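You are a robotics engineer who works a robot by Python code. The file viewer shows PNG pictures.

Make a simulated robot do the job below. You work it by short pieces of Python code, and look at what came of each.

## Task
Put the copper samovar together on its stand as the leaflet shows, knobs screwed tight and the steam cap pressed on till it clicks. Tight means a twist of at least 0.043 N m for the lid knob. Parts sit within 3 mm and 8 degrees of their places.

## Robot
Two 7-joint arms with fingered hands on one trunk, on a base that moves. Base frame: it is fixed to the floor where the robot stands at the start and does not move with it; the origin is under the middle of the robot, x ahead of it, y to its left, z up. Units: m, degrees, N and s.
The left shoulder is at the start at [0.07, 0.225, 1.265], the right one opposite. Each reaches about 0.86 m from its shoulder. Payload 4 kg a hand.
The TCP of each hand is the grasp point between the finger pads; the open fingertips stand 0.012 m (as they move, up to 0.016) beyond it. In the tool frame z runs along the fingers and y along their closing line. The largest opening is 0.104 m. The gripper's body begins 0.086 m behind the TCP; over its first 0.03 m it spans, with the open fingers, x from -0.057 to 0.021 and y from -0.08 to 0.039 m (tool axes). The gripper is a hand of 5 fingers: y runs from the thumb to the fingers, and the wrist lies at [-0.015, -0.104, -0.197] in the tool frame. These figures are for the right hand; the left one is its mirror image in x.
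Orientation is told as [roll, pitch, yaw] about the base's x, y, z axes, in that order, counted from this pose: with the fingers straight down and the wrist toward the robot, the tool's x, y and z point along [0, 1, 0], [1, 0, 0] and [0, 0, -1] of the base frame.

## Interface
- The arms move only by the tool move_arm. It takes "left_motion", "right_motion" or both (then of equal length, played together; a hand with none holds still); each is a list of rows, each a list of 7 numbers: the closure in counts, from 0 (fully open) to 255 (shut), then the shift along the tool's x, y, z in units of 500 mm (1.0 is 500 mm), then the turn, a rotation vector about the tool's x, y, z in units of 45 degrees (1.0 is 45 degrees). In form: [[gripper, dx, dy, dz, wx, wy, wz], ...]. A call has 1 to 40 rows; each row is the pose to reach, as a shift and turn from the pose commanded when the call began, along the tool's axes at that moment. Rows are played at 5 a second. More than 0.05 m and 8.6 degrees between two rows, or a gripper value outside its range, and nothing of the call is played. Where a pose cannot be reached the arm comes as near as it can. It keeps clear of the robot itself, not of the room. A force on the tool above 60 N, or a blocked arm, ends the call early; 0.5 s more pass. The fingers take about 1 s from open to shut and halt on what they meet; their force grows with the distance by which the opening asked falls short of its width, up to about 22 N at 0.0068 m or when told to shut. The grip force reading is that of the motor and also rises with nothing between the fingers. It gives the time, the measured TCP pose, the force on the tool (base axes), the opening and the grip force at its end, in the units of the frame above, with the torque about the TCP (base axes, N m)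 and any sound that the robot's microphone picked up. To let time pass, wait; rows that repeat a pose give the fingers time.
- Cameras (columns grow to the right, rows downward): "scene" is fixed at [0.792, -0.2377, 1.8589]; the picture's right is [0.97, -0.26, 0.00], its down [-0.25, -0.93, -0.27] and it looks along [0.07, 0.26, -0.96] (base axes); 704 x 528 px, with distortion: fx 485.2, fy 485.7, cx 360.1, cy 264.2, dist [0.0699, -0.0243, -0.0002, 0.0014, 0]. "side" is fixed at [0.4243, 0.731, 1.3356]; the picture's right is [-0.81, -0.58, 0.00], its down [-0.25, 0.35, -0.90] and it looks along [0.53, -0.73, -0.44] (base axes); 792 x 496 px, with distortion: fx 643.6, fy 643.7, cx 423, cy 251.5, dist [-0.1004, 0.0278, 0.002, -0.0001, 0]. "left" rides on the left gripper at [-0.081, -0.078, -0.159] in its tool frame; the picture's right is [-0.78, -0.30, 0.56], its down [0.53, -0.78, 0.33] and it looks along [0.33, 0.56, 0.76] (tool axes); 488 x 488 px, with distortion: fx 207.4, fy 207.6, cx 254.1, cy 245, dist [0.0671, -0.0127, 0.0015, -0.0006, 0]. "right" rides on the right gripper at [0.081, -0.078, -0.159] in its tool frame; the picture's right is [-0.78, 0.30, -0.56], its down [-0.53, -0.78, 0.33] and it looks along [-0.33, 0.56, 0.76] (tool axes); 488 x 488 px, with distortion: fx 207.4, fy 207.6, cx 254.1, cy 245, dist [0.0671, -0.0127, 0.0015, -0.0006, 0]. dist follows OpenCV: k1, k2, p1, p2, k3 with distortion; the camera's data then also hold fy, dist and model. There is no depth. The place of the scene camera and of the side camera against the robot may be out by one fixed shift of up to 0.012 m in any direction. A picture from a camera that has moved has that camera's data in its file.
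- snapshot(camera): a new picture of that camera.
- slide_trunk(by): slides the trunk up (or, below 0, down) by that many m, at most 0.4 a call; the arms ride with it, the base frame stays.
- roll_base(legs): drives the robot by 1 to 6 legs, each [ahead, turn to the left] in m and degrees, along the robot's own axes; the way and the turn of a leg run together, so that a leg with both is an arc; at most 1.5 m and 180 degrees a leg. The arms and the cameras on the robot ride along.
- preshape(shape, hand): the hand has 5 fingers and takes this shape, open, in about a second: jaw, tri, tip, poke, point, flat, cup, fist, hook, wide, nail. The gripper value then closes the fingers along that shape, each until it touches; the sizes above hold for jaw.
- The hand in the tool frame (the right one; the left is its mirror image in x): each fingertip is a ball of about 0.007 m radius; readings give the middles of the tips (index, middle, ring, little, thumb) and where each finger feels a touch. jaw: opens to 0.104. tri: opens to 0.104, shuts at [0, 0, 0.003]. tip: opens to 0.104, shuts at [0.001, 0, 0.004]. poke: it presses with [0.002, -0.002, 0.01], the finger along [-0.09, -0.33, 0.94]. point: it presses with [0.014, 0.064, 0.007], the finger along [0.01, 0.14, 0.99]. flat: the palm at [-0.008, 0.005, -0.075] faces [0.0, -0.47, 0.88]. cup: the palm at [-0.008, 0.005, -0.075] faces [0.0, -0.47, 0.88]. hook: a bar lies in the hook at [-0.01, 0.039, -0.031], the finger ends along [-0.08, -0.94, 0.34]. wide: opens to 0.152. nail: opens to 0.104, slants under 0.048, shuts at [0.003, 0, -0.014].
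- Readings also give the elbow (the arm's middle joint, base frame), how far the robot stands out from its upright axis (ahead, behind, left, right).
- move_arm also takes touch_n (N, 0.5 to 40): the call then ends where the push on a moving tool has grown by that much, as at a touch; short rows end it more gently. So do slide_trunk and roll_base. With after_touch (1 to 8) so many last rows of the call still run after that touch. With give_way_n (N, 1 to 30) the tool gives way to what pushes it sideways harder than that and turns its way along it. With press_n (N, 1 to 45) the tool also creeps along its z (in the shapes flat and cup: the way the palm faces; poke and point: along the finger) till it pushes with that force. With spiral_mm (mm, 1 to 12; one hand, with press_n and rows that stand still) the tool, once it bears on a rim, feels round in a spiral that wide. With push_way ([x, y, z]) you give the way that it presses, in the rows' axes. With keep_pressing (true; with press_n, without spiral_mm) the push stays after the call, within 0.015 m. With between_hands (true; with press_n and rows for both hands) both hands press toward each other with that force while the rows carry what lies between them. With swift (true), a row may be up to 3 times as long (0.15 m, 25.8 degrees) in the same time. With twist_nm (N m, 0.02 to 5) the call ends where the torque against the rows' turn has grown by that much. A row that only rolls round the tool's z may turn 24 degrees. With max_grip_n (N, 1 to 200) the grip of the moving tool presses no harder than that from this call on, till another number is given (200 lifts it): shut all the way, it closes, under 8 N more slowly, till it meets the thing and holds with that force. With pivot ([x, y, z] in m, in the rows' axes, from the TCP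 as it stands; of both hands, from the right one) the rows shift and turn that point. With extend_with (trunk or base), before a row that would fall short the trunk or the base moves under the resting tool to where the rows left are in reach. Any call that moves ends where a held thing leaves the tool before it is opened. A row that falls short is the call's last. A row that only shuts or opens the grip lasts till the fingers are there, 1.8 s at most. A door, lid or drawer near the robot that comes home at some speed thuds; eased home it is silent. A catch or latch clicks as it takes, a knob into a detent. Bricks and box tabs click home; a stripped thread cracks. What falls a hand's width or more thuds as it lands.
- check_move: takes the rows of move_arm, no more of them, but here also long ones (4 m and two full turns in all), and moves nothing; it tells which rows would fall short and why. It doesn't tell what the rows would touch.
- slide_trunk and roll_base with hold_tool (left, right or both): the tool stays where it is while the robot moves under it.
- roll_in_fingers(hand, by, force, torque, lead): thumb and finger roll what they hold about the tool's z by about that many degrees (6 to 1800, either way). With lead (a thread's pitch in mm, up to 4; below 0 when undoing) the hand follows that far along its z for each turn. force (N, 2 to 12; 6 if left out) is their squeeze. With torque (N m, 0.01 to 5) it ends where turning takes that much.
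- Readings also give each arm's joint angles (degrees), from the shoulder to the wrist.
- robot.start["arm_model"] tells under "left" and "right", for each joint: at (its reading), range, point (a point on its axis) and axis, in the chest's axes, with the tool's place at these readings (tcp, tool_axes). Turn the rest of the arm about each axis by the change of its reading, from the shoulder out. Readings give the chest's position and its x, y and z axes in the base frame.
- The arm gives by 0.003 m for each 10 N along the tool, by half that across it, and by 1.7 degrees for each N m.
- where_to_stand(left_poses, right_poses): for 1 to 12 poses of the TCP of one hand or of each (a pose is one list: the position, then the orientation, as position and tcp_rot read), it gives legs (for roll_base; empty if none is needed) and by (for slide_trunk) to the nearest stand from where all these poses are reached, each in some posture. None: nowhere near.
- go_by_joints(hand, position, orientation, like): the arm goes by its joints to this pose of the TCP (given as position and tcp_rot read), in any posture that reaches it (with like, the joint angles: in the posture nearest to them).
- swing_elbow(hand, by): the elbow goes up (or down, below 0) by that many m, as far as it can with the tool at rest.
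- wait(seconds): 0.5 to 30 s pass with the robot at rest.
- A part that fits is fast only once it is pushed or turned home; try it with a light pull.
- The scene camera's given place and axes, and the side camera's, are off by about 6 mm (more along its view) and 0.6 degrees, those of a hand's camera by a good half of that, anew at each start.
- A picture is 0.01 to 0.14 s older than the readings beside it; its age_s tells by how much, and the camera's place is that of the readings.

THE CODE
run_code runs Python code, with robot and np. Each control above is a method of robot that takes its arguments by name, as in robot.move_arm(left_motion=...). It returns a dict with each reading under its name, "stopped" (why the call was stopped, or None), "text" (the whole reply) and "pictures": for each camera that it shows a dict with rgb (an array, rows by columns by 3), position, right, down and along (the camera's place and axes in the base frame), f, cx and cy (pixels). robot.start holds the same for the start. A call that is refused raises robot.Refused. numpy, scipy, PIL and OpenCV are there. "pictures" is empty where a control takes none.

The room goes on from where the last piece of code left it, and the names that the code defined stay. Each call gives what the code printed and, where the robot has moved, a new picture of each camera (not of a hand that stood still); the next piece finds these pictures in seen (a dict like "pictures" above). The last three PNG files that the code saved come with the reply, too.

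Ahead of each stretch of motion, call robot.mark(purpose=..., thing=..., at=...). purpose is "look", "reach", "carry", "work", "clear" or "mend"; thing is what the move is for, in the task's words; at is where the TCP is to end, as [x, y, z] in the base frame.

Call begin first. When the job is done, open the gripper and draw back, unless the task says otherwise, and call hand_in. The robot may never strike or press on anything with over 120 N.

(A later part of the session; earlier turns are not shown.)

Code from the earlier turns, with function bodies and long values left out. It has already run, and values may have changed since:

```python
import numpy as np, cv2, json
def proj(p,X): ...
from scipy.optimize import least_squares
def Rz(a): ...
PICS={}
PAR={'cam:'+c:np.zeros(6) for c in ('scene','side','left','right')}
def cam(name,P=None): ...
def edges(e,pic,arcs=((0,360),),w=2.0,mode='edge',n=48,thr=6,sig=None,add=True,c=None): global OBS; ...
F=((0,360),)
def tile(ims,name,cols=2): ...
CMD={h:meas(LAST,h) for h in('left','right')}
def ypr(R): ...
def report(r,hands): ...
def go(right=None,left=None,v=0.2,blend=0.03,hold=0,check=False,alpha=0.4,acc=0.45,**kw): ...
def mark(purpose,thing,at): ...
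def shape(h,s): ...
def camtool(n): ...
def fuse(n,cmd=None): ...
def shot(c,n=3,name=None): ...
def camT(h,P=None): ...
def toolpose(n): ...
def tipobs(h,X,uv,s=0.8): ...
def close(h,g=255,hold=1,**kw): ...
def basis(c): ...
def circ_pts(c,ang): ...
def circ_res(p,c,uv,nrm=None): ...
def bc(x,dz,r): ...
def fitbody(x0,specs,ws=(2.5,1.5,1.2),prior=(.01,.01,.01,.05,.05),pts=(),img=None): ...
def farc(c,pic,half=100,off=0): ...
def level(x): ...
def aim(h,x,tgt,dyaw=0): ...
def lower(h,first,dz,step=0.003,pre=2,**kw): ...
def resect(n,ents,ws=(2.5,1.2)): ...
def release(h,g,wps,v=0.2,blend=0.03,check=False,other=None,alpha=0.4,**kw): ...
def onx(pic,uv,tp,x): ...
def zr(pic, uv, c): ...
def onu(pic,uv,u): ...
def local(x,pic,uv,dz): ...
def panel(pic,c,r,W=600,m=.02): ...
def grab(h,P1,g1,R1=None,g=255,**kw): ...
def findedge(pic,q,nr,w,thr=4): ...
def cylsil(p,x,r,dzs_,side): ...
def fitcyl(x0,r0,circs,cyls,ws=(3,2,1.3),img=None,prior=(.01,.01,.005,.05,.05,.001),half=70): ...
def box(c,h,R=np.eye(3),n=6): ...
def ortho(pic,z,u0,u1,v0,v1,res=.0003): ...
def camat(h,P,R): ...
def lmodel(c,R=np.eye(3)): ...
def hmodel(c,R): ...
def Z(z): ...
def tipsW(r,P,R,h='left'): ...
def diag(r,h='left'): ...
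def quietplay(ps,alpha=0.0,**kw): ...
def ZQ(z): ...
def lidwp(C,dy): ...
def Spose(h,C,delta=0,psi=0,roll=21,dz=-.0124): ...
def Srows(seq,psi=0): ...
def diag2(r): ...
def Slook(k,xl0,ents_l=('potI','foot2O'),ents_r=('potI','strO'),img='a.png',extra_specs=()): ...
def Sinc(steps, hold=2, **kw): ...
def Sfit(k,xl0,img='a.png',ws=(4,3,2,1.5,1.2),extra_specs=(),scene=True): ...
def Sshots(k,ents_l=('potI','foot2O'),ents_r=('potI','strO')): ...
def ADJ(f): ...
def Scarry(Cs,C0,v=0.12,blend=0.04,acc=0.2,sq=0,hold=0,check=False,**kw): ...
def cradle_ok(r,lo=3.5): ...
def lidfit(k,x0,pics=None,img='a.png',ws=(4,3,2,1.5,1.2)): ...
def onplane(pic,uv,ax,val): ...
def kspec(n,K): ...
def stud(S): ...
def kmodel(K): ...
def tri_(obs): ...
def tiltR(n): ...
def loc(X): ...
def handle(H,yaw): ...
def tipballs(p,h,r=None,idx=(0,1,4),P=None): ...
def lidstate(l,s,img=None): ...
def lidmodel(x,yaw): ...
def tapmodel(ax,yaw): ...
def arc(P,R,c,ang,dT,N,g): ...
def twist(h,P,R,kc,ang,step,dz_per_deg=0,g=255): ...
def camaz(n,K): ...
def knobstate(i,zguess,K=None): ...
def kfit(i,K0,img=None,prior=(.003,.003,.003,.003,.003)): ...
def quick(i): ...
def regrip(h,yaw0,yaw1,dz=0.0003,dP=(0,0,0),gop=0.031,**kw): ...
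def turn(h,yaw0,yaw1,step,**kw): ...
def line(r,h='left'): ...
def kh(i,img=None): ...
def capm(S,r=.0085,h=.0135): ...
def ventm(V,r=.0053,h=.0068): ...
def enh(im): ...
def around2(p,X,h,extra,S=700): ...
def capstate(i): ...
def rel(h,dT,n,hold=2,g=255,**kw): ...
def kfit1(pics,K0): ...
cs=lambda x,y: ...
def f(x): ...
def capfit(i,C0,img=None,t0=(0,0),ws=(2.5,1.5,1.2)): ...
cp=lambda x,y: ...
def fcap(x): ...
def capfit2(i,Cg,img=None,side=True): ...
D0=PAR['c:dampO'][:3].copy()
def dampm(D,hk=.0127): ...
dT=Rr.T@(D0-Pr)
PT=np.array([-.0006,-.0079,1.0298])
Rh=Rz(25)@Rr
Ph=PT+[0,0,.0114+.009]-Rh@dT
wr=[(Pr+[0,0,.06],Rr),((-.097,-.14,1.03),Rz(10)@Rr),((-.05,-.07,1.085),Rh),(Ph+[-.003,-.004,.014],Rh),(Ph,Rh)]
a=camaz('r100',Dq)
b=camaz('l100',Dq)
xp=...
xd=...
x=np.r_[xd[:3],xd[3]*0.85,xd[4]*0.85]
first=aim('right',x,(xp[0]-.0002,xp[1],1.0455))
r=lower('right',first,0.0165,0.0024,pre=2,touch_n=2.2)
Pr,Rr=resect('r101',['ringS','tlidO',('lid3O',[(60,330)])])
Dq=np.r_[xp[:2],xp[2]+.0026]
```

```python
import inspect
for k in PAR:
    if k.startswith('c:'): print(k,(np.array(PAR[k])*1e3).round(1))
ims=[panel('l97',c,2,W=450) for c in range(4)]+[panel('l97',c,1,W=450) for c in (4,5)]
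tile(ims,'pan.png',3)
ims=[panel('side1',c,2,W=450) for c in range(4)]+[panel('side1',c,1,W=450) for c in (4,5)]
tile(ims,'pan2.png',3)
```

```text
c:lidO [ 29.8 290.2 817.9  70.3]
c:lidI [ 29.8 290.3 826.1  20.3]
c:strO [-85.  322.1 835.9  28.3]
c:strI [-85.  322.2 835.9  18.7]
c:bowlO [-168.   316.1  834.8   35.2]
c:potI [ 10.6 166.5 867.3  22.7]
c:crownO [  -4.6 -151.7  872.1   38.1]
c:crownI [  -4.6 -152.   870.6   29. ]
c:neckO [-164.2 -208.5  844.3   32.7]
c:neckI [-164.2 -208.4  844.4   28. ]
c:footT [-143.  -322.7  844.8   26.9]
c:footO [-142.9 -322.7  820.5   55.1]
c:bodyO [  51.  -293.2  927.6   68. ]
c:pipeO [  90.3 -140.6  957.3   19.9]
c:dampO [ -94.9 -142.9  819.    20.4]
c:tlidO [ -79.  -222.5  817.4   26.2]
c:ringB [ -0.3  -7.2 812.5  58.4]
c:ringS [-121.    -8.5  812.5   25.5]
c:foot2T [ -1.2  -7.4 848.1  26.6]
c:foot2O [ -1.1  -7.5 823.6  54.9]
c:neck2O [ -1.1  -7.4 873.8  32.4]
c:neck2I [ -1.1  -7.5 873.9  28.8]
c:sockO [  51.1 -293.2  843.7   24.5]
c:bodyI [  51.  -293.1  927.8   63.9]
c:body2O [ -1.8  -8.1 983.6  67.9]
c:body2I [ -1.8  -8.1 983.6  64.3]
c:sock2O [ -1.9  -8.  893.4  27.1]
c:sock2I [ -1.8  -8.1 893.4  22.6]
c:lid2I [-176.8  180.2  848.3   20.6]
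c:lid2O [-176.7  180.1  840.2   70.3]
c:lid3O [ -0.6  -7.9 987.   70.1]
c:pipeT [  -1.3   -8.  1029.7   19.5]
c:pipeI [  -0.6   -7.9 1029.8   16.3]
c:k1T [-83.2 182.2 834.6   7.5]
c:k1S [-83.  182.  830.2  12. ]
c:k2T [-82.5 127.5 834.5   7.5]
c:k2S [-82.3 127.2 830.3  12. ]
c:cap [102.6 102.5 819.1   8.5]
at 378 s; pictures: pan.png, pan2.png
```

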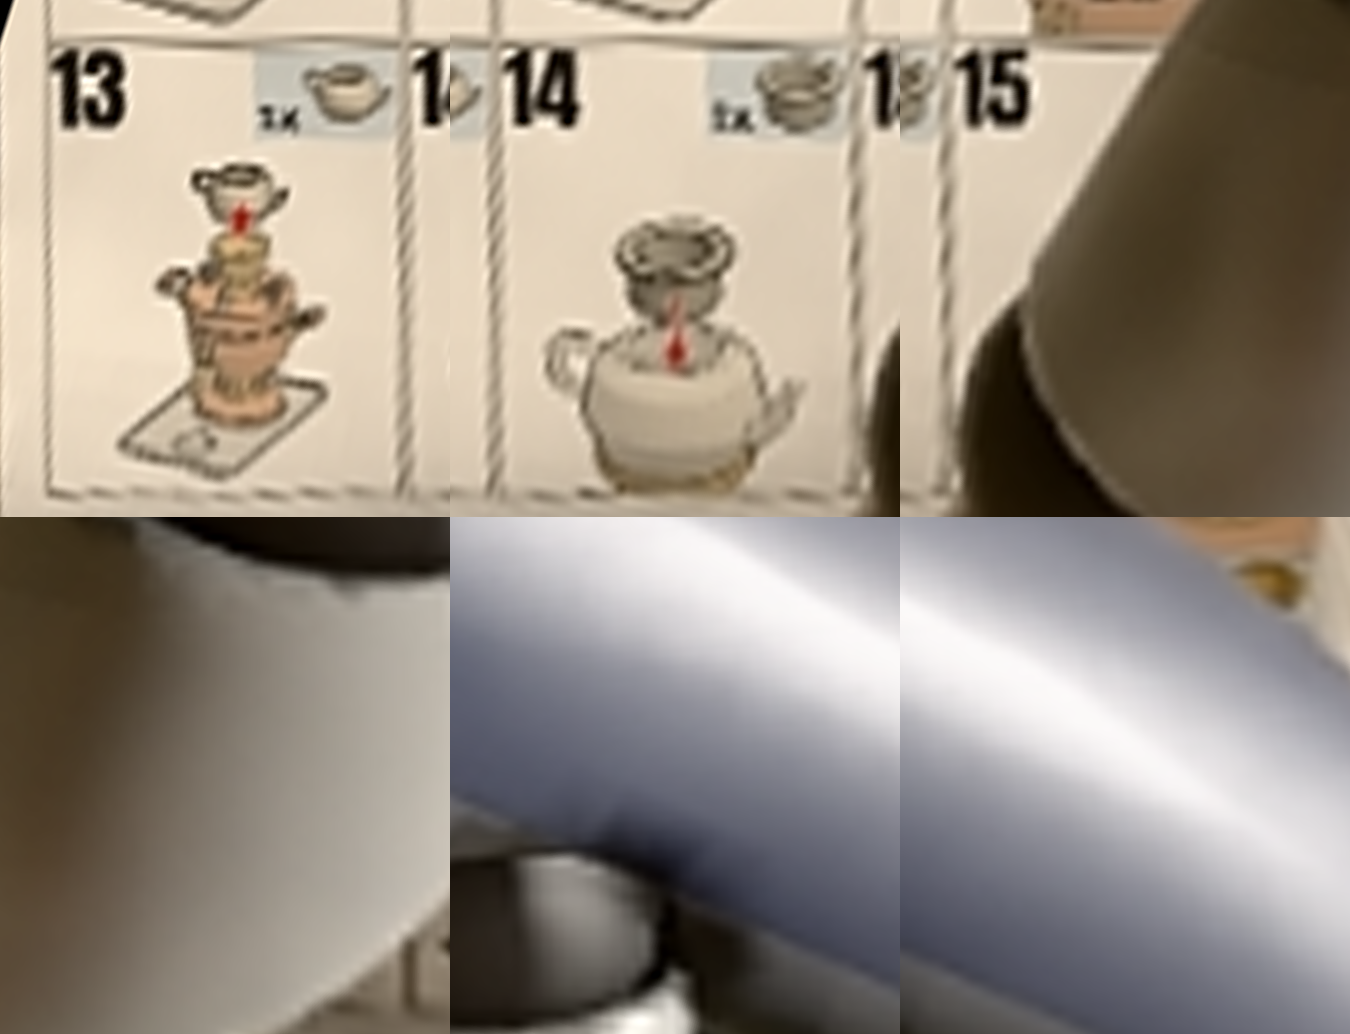

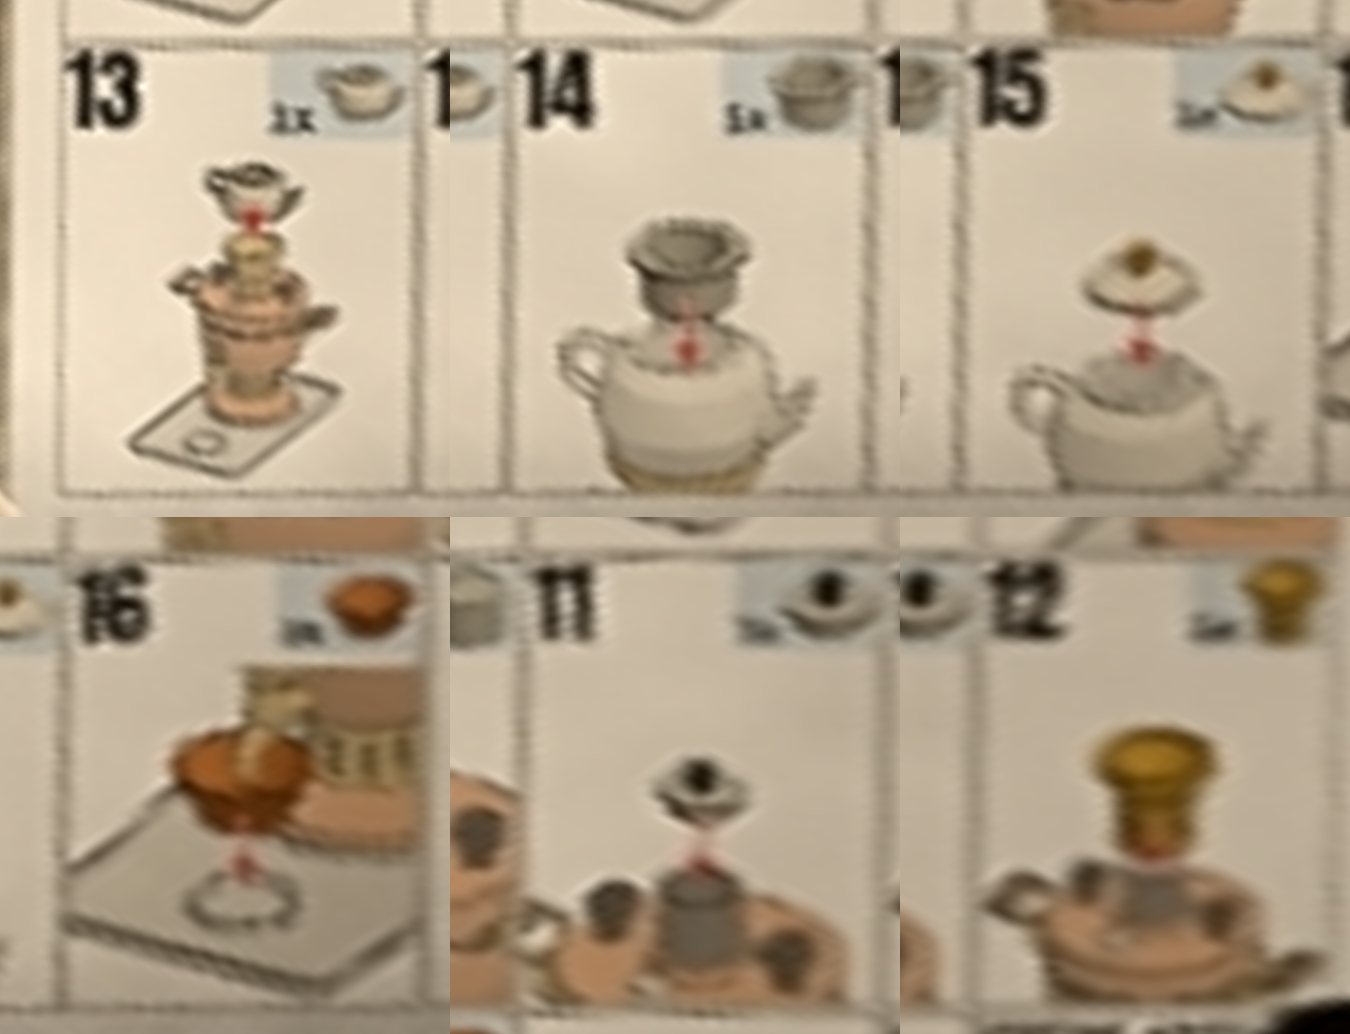

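```python
shot('scene',3,'c102');shot('side',3,'s102');shot('right',3,'r102');shot('left',3,'l102')
tile([np.clip(PICS[n]['rgb'],0,255).astype(np.uint8) for n in('c102','s102','r102','l102')],'all.png',2)
X=np.array([-.0046,-.1517,.845])
good=[]
for n in PICS:
    try:
        p=cam(n);q=proj(p,X);d=np.linalg.norm(p['position']-X);H,W=PICS[n]['rgb'].shape[:2]
        if 40<q[0]<W-40 and 40<q[1]<H-40 and (X-p['position'])@p['along']>0:
            el=np.degrees(np.arcsin((p['position'][2]-X[2])/d));good.append((round(d/p['f']*1e3,2),n,round(el),round(camaz(n,X))))
    except Exception as e: pass
print(sorted(good)[:60])
```

```text
[(np.float64(1.21), 'r98', 35, 156), (np.float64(1.21), 'r99', 35, 157), (np.float64(1.24), 'r8', 71, -27), (np.float64(1.27), 'r97', 39, 156), (np.float64(1.29), 'r12', 77, 99), (np.float64(1.32), 'r7', 78, -111), (np.float64(1.36), 'r5', 32, 174), (np.float64(1.37), 'r66', 63, -128), (np.float64(1.37), 'r67', 64, -124), (np.float64(1.39), 'r64', 62, -138), (np.float64(1.39), 'r65', 62, -138), (np.float64(1.44), 'r4', 32, 108), (np.float64(1.46), 'r3', 37, 108), (np.float64(1.5), 'r2', 41, -158), (np.float64(1.51), 'r6', 40, 109), (np.float64(1.58), 'l26', 70, 134), (np.float64(1.58), 'r18', 44, 165), (np.float64(1.6), 'r16', 22, -169), (np.float64(1.61), 'l71', 77, 167), (np.float64(1.62), 'l70', 77, 167), (np.float64(1.63), 'r9', 81, -14), (np.float64(1.65), 'r55', 70, 128), (np.float64(1.66), 'l63', 69, 130), (np.float64(1.66), 'l75', 70, 151), (np.float64(1.66), 'l76', 24, 93), (np.float64(1.68), 'r15', 29, -169), (np.float64(1.68), 'r17', 47, 165), (np.float64(1.69), 'l25', 71, 134), (np.float64(1.69), 'l69', 78, 169), (np.float64(1.7), 'l74', 66, 140), (np.float64(1.71), 'l72', 66, 139), (np.float64(1.71), 'l73', 66, 139), (np.float64(1.72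), 'r24', 41, -149), (np.float64(1.72), 'r25', 41, -149), (np.float64(1.72), 'r26', 41, -149), (np.float64(1.72), 'r27', 41, -149), (np.float64(1.72), 'r54', 70, 126), (np.float64(1.74), 'l68', 28, 126), (np.float64(1.8), 'r68', 54, -159), (np.float64(1.8), 'r69', 54, -159), (np.float64(1.8), 'r70', 54, -159), (np.float64(1.8), 'r71', 54, -159), (np.float64(1.8), 'r72', 54, -159), (np.float64(1.8), 'r73', 54, -159), (np.float64(1.8), 'r74', 54, -159), (np.float64(1.8), 'r75', 54, -159), (np.float64(1.8), 'r76', 54, -159), (np.float64(1.8), 'r79', 54, -159), (np.float64(1.8), 'r80', 54, -159), (np.float64(1.8), 'r91', 54, -159), (np.float64(1.81), 'r58', 53, -159), (np.float64(1.81), 'r59', 53, -159), (np.float64(1.81), 'r81', 54, -159), (np.float64(1.81), 'r82', 54, -159), (np.float64(1.81), 'r84', 54, -159), (np.float64(1.81), 'r85', 54, -159), (np.float64(1.81), 'r86', 54, -159), (np.float64(1.81), 'r87', 54, -159), (np.float64(1.81), 'r88', 54, -159), (np.float64(1.81), 'r90', 54, -159)]
at 380 s; pictures: all.png
```

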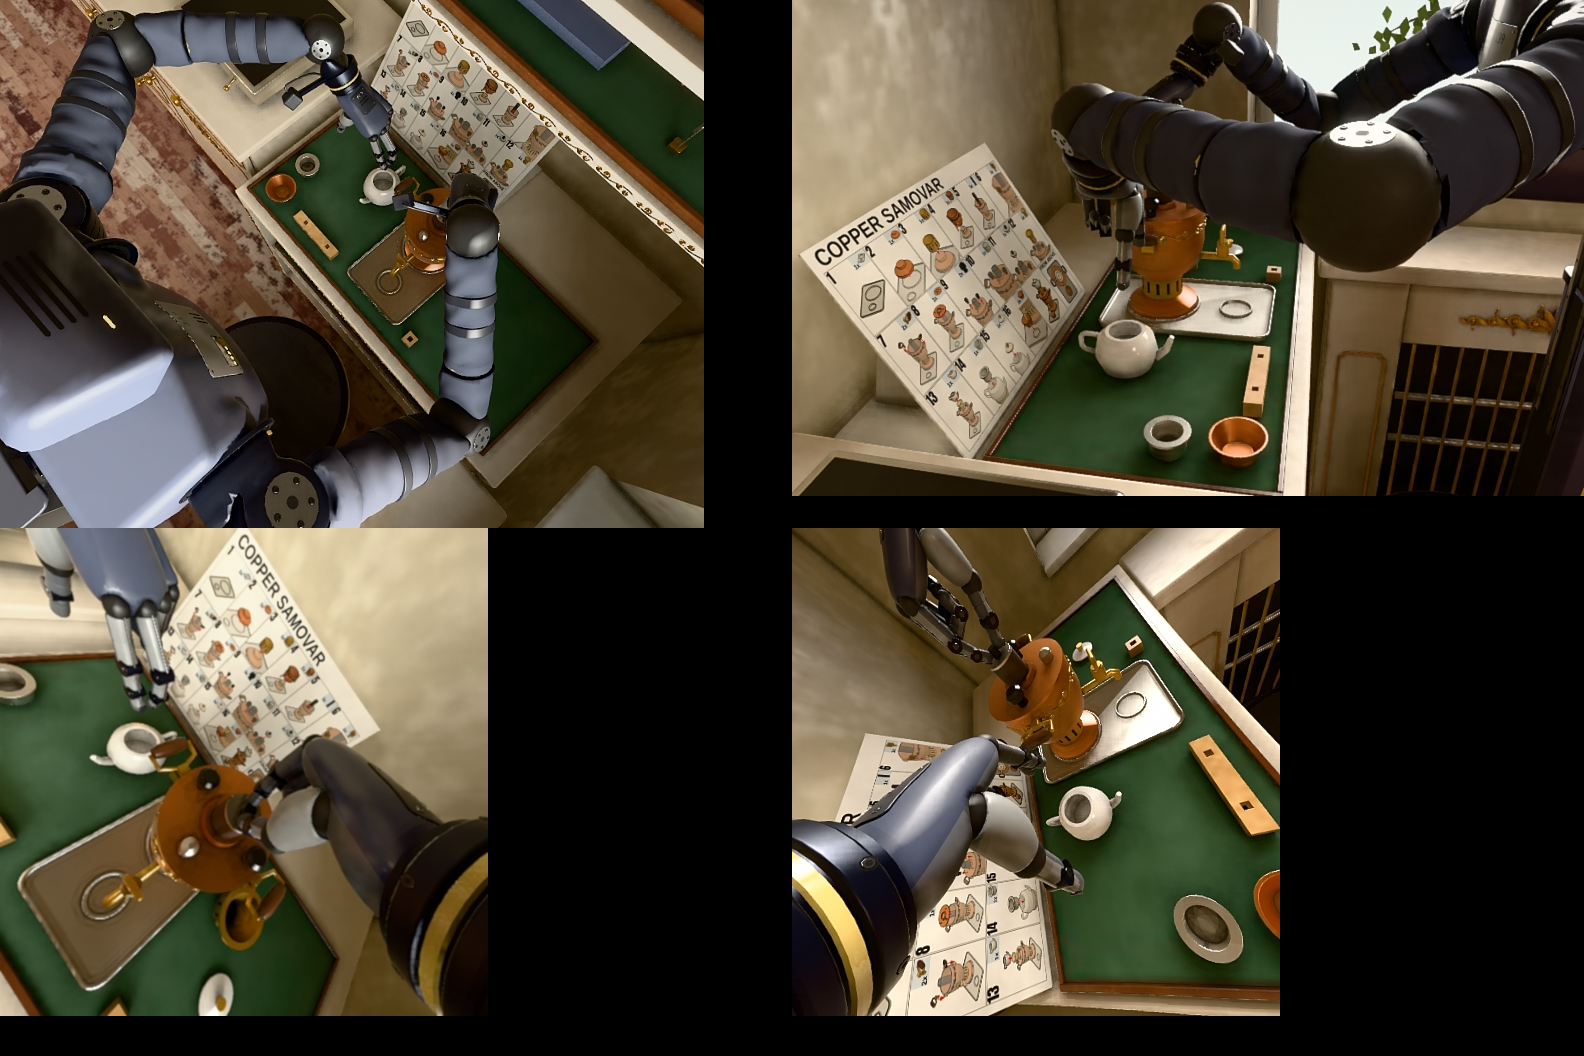

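```python
def crownm(c=(-.0046,-.1517),z0=.8076):
    return [np.r_[c,z0+dz,r] for dz,r in((0.0645,.0381),(0.0,.026))]
ims=[around2(n,X,50,crownm()) for n in('r98','r5','r4','r16')]
tile(ims,'crown.png',2)
ims=[around2(n,X,45,[]) for n in('r99','r8','r12','r3')]
tile(ims,'crown2.png',2)
```

```text
at 380 s; pictures: crown.png, crown2.png
```

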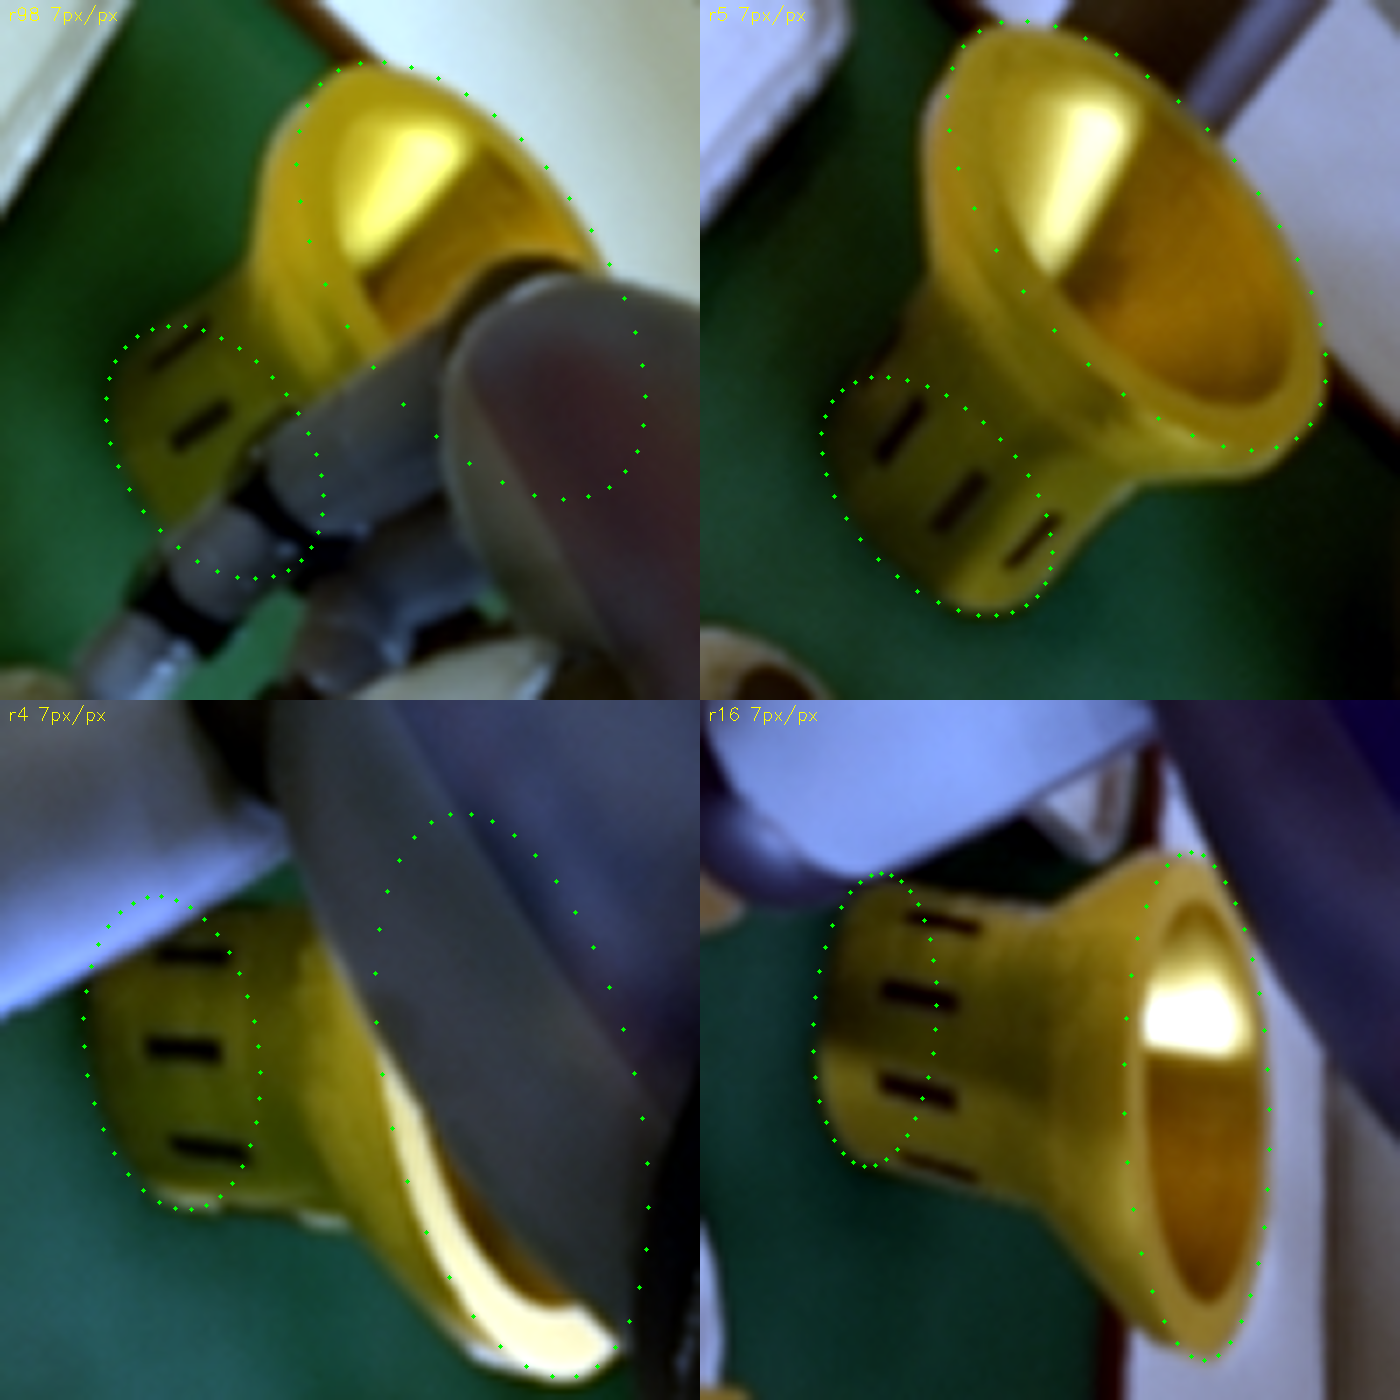

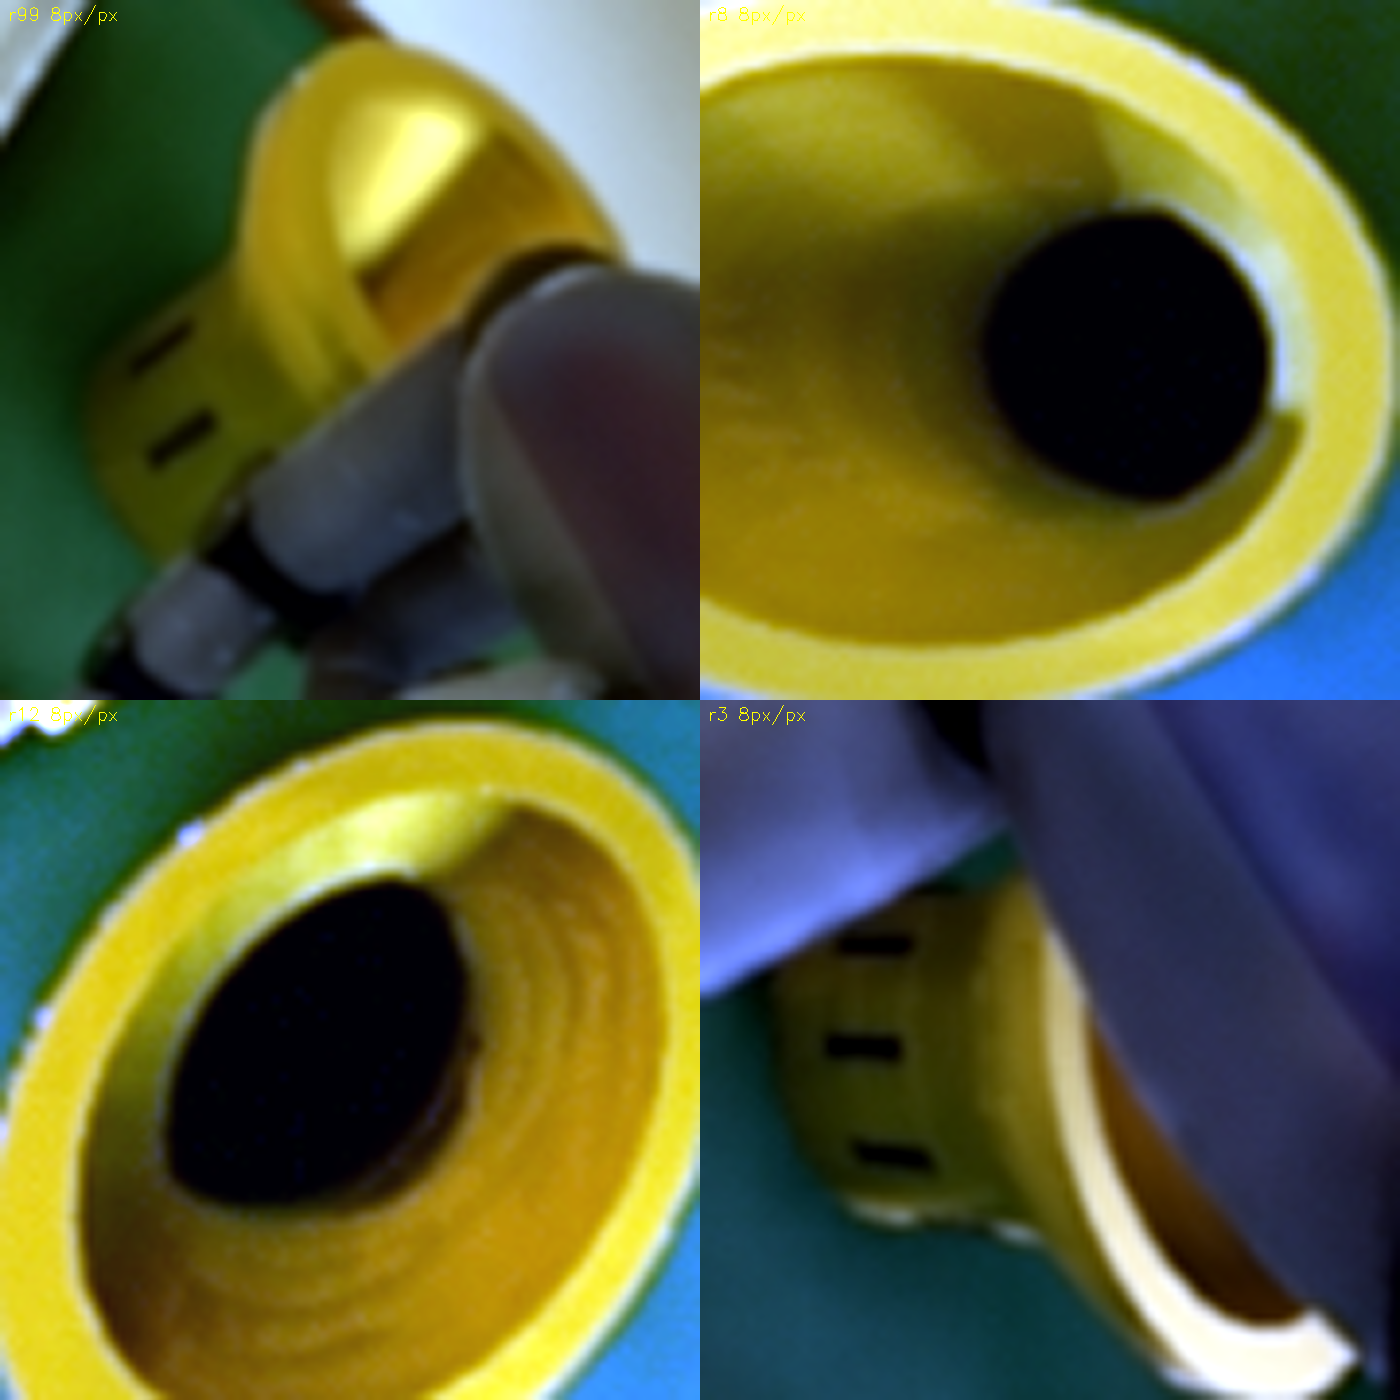

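```python
def crownm(c=(-.0046,-.1517),z0=.8076,prof=((0.0645,.0381),(.058,.0381),(.040,.026),(0.0,.026))):
    return [np.r_[c,z0+dz,r] for dz,r in prof]
ims=[around2(n,X,48,crownm()) for n in('r5','r16')]
pin=((0.0645,.030),(.040,.0225),(0.0,.0225))
ims+=[around2(n,np.array([-.0046,-.1517,.855]),58,crownm(prof=pin)) for n in('r8','r12')]
tile(ims,'crown.png',2)
```

```text
at 380 s; pictures: crown.png
```

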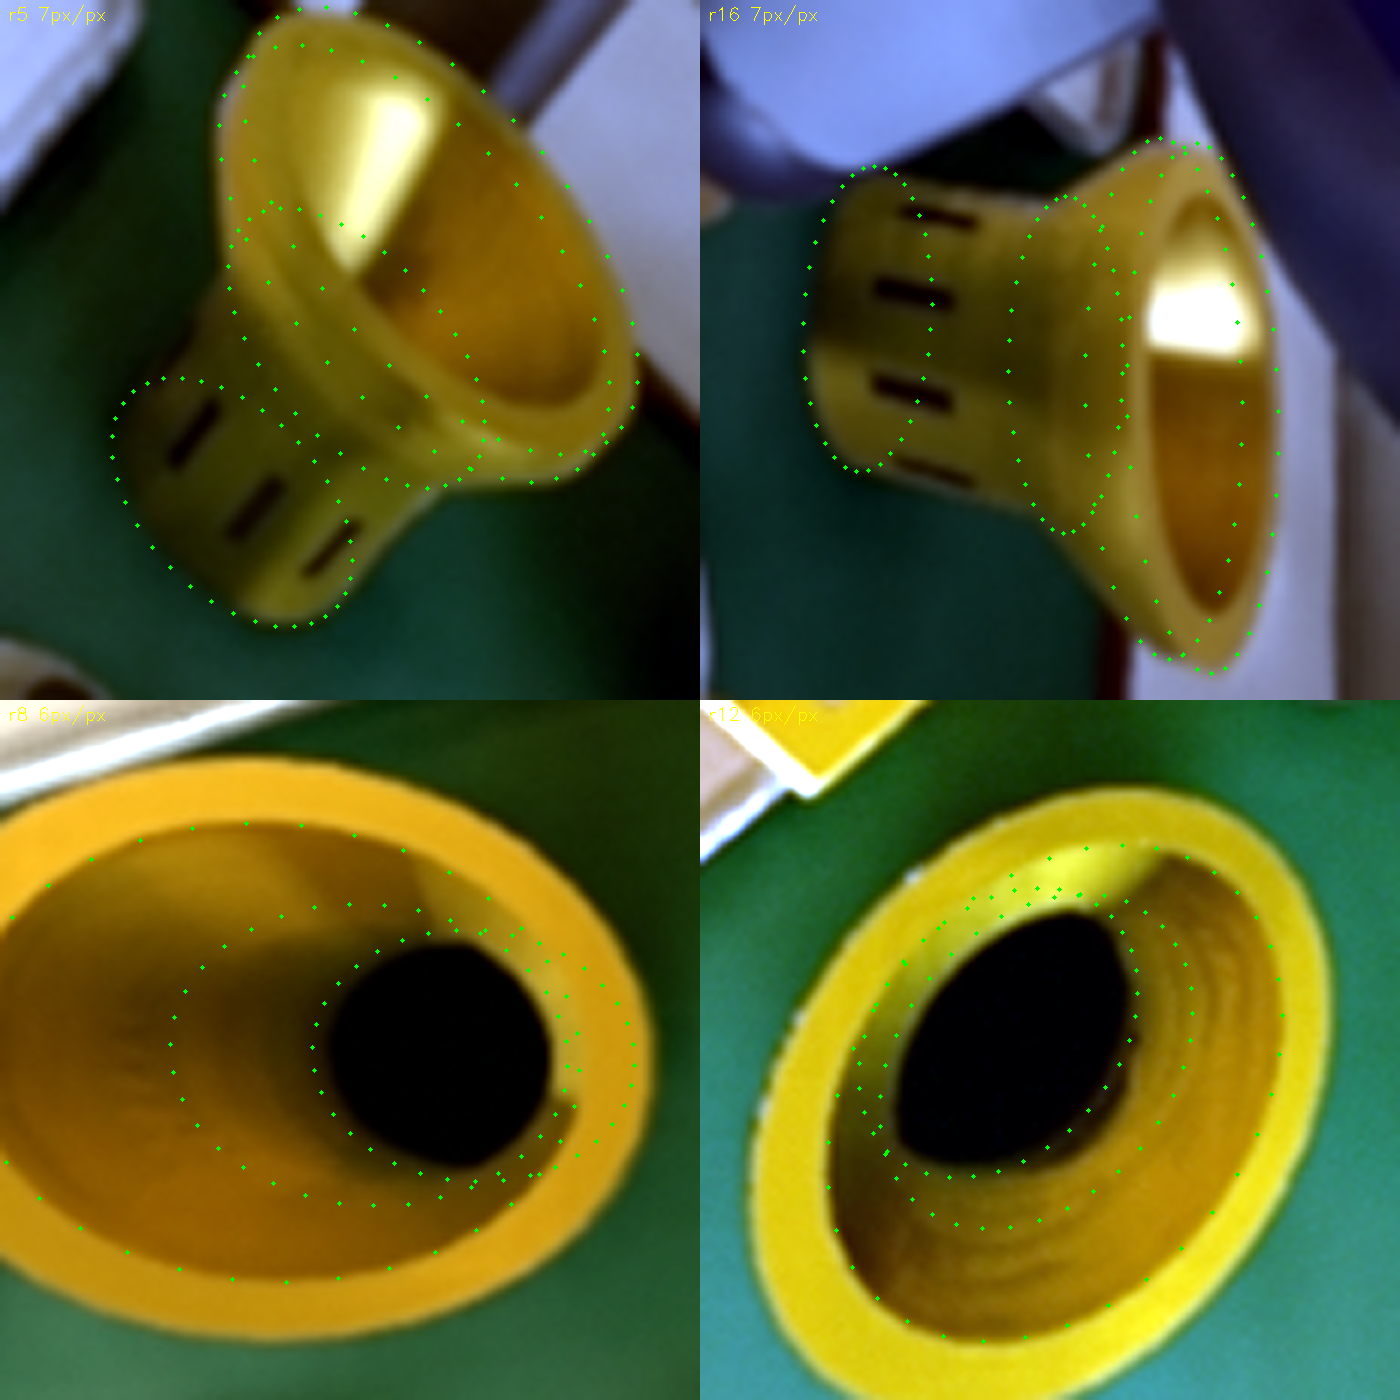

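```python
x0=np.array([-.0046,-.1517,.8076])
for n in ('r8','r12','r7','r9'):
    print(n,camaz(n,x0).round(0),(cam(n)['position']*1e3).round(0))
def fitr(pic,z,r0,arcs,c=(-.0046,-.1517),w=3):
    r=r0
    for ww in (w,1.5):
        e=edges(None,pic,arcs,w=ww,add=False,c=np.r_[c,z,r],n=96,thr=3)
        s=least_squares(lambda x:circ_res(cam(pic),np.r_[c,z,x[0]],e),[r],loss='soft_l1',f_scale=.3,x_scale=.001);r=s.x[0]
    return round(r*1e3,2),len(e),round(float(np.median(np.abs(s.fun))),2)
for n in ('r8','r12','r7'):
    a=camaz(n,x0)
    print(n,'bottom far',fitr(n,.8076,.021,[(a+180-60,a+180+60)]))
    for z in (.838,.842,.847): print('   near',z,fitr(n,z,.021,[(a-60,a+60)]))
pin=((.035,.0205),(0.0,.0205))
ims=[around2(n,np.array([-.0046,-.1517,.825]),32,crownm(prof=pin)) for n in('r8','r12','r7','r9')]
tile(ims,'crown.png',2)
```

```text
r8 -27.0 [  70. -189. 1089.]
r12 99.0 [ -14.  -93. 1106.]
r7 -111.0 [ -25. -204. 1114.]
r9 -14.0 [  49. -165. 1179.]
r8 bottom far (np.float64(20.66), 32, 0.13)
   near 0.838 (np.float64(21.77), 9, 0.41)
code23:13: RuntimeWarning: invalid value encountered in divide
  if it==0: a=a+np.clip(((uv-q)*t).sum(1)/L**2,-.3,.3)
   near 0.842 (np.float64(19.35), 32, 0.2)
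   near 0.847 (np.float64(20.41), 32, 0.14)
r12 bottom far (np.float64(21.23), 31, 0.24)
   near 0.838 (np.float64(19.31), 33, 0.32)
   near 0.842 (np.float64(19.78), 33, 0.26)
   near 0.847 (np.float64(20.34), 33, 0.12)
r7 bottom far (np.float64(20.63), 32, 0.18)
   near 0.838 (np.float64(19.28), 33, 0.3)
   near 0.842 (np.float64(19.71), 33, 0.21)
   near 0.847 (np.float64(20.2), 33, 0.07)
at 380 s; pictures: crown.png
```

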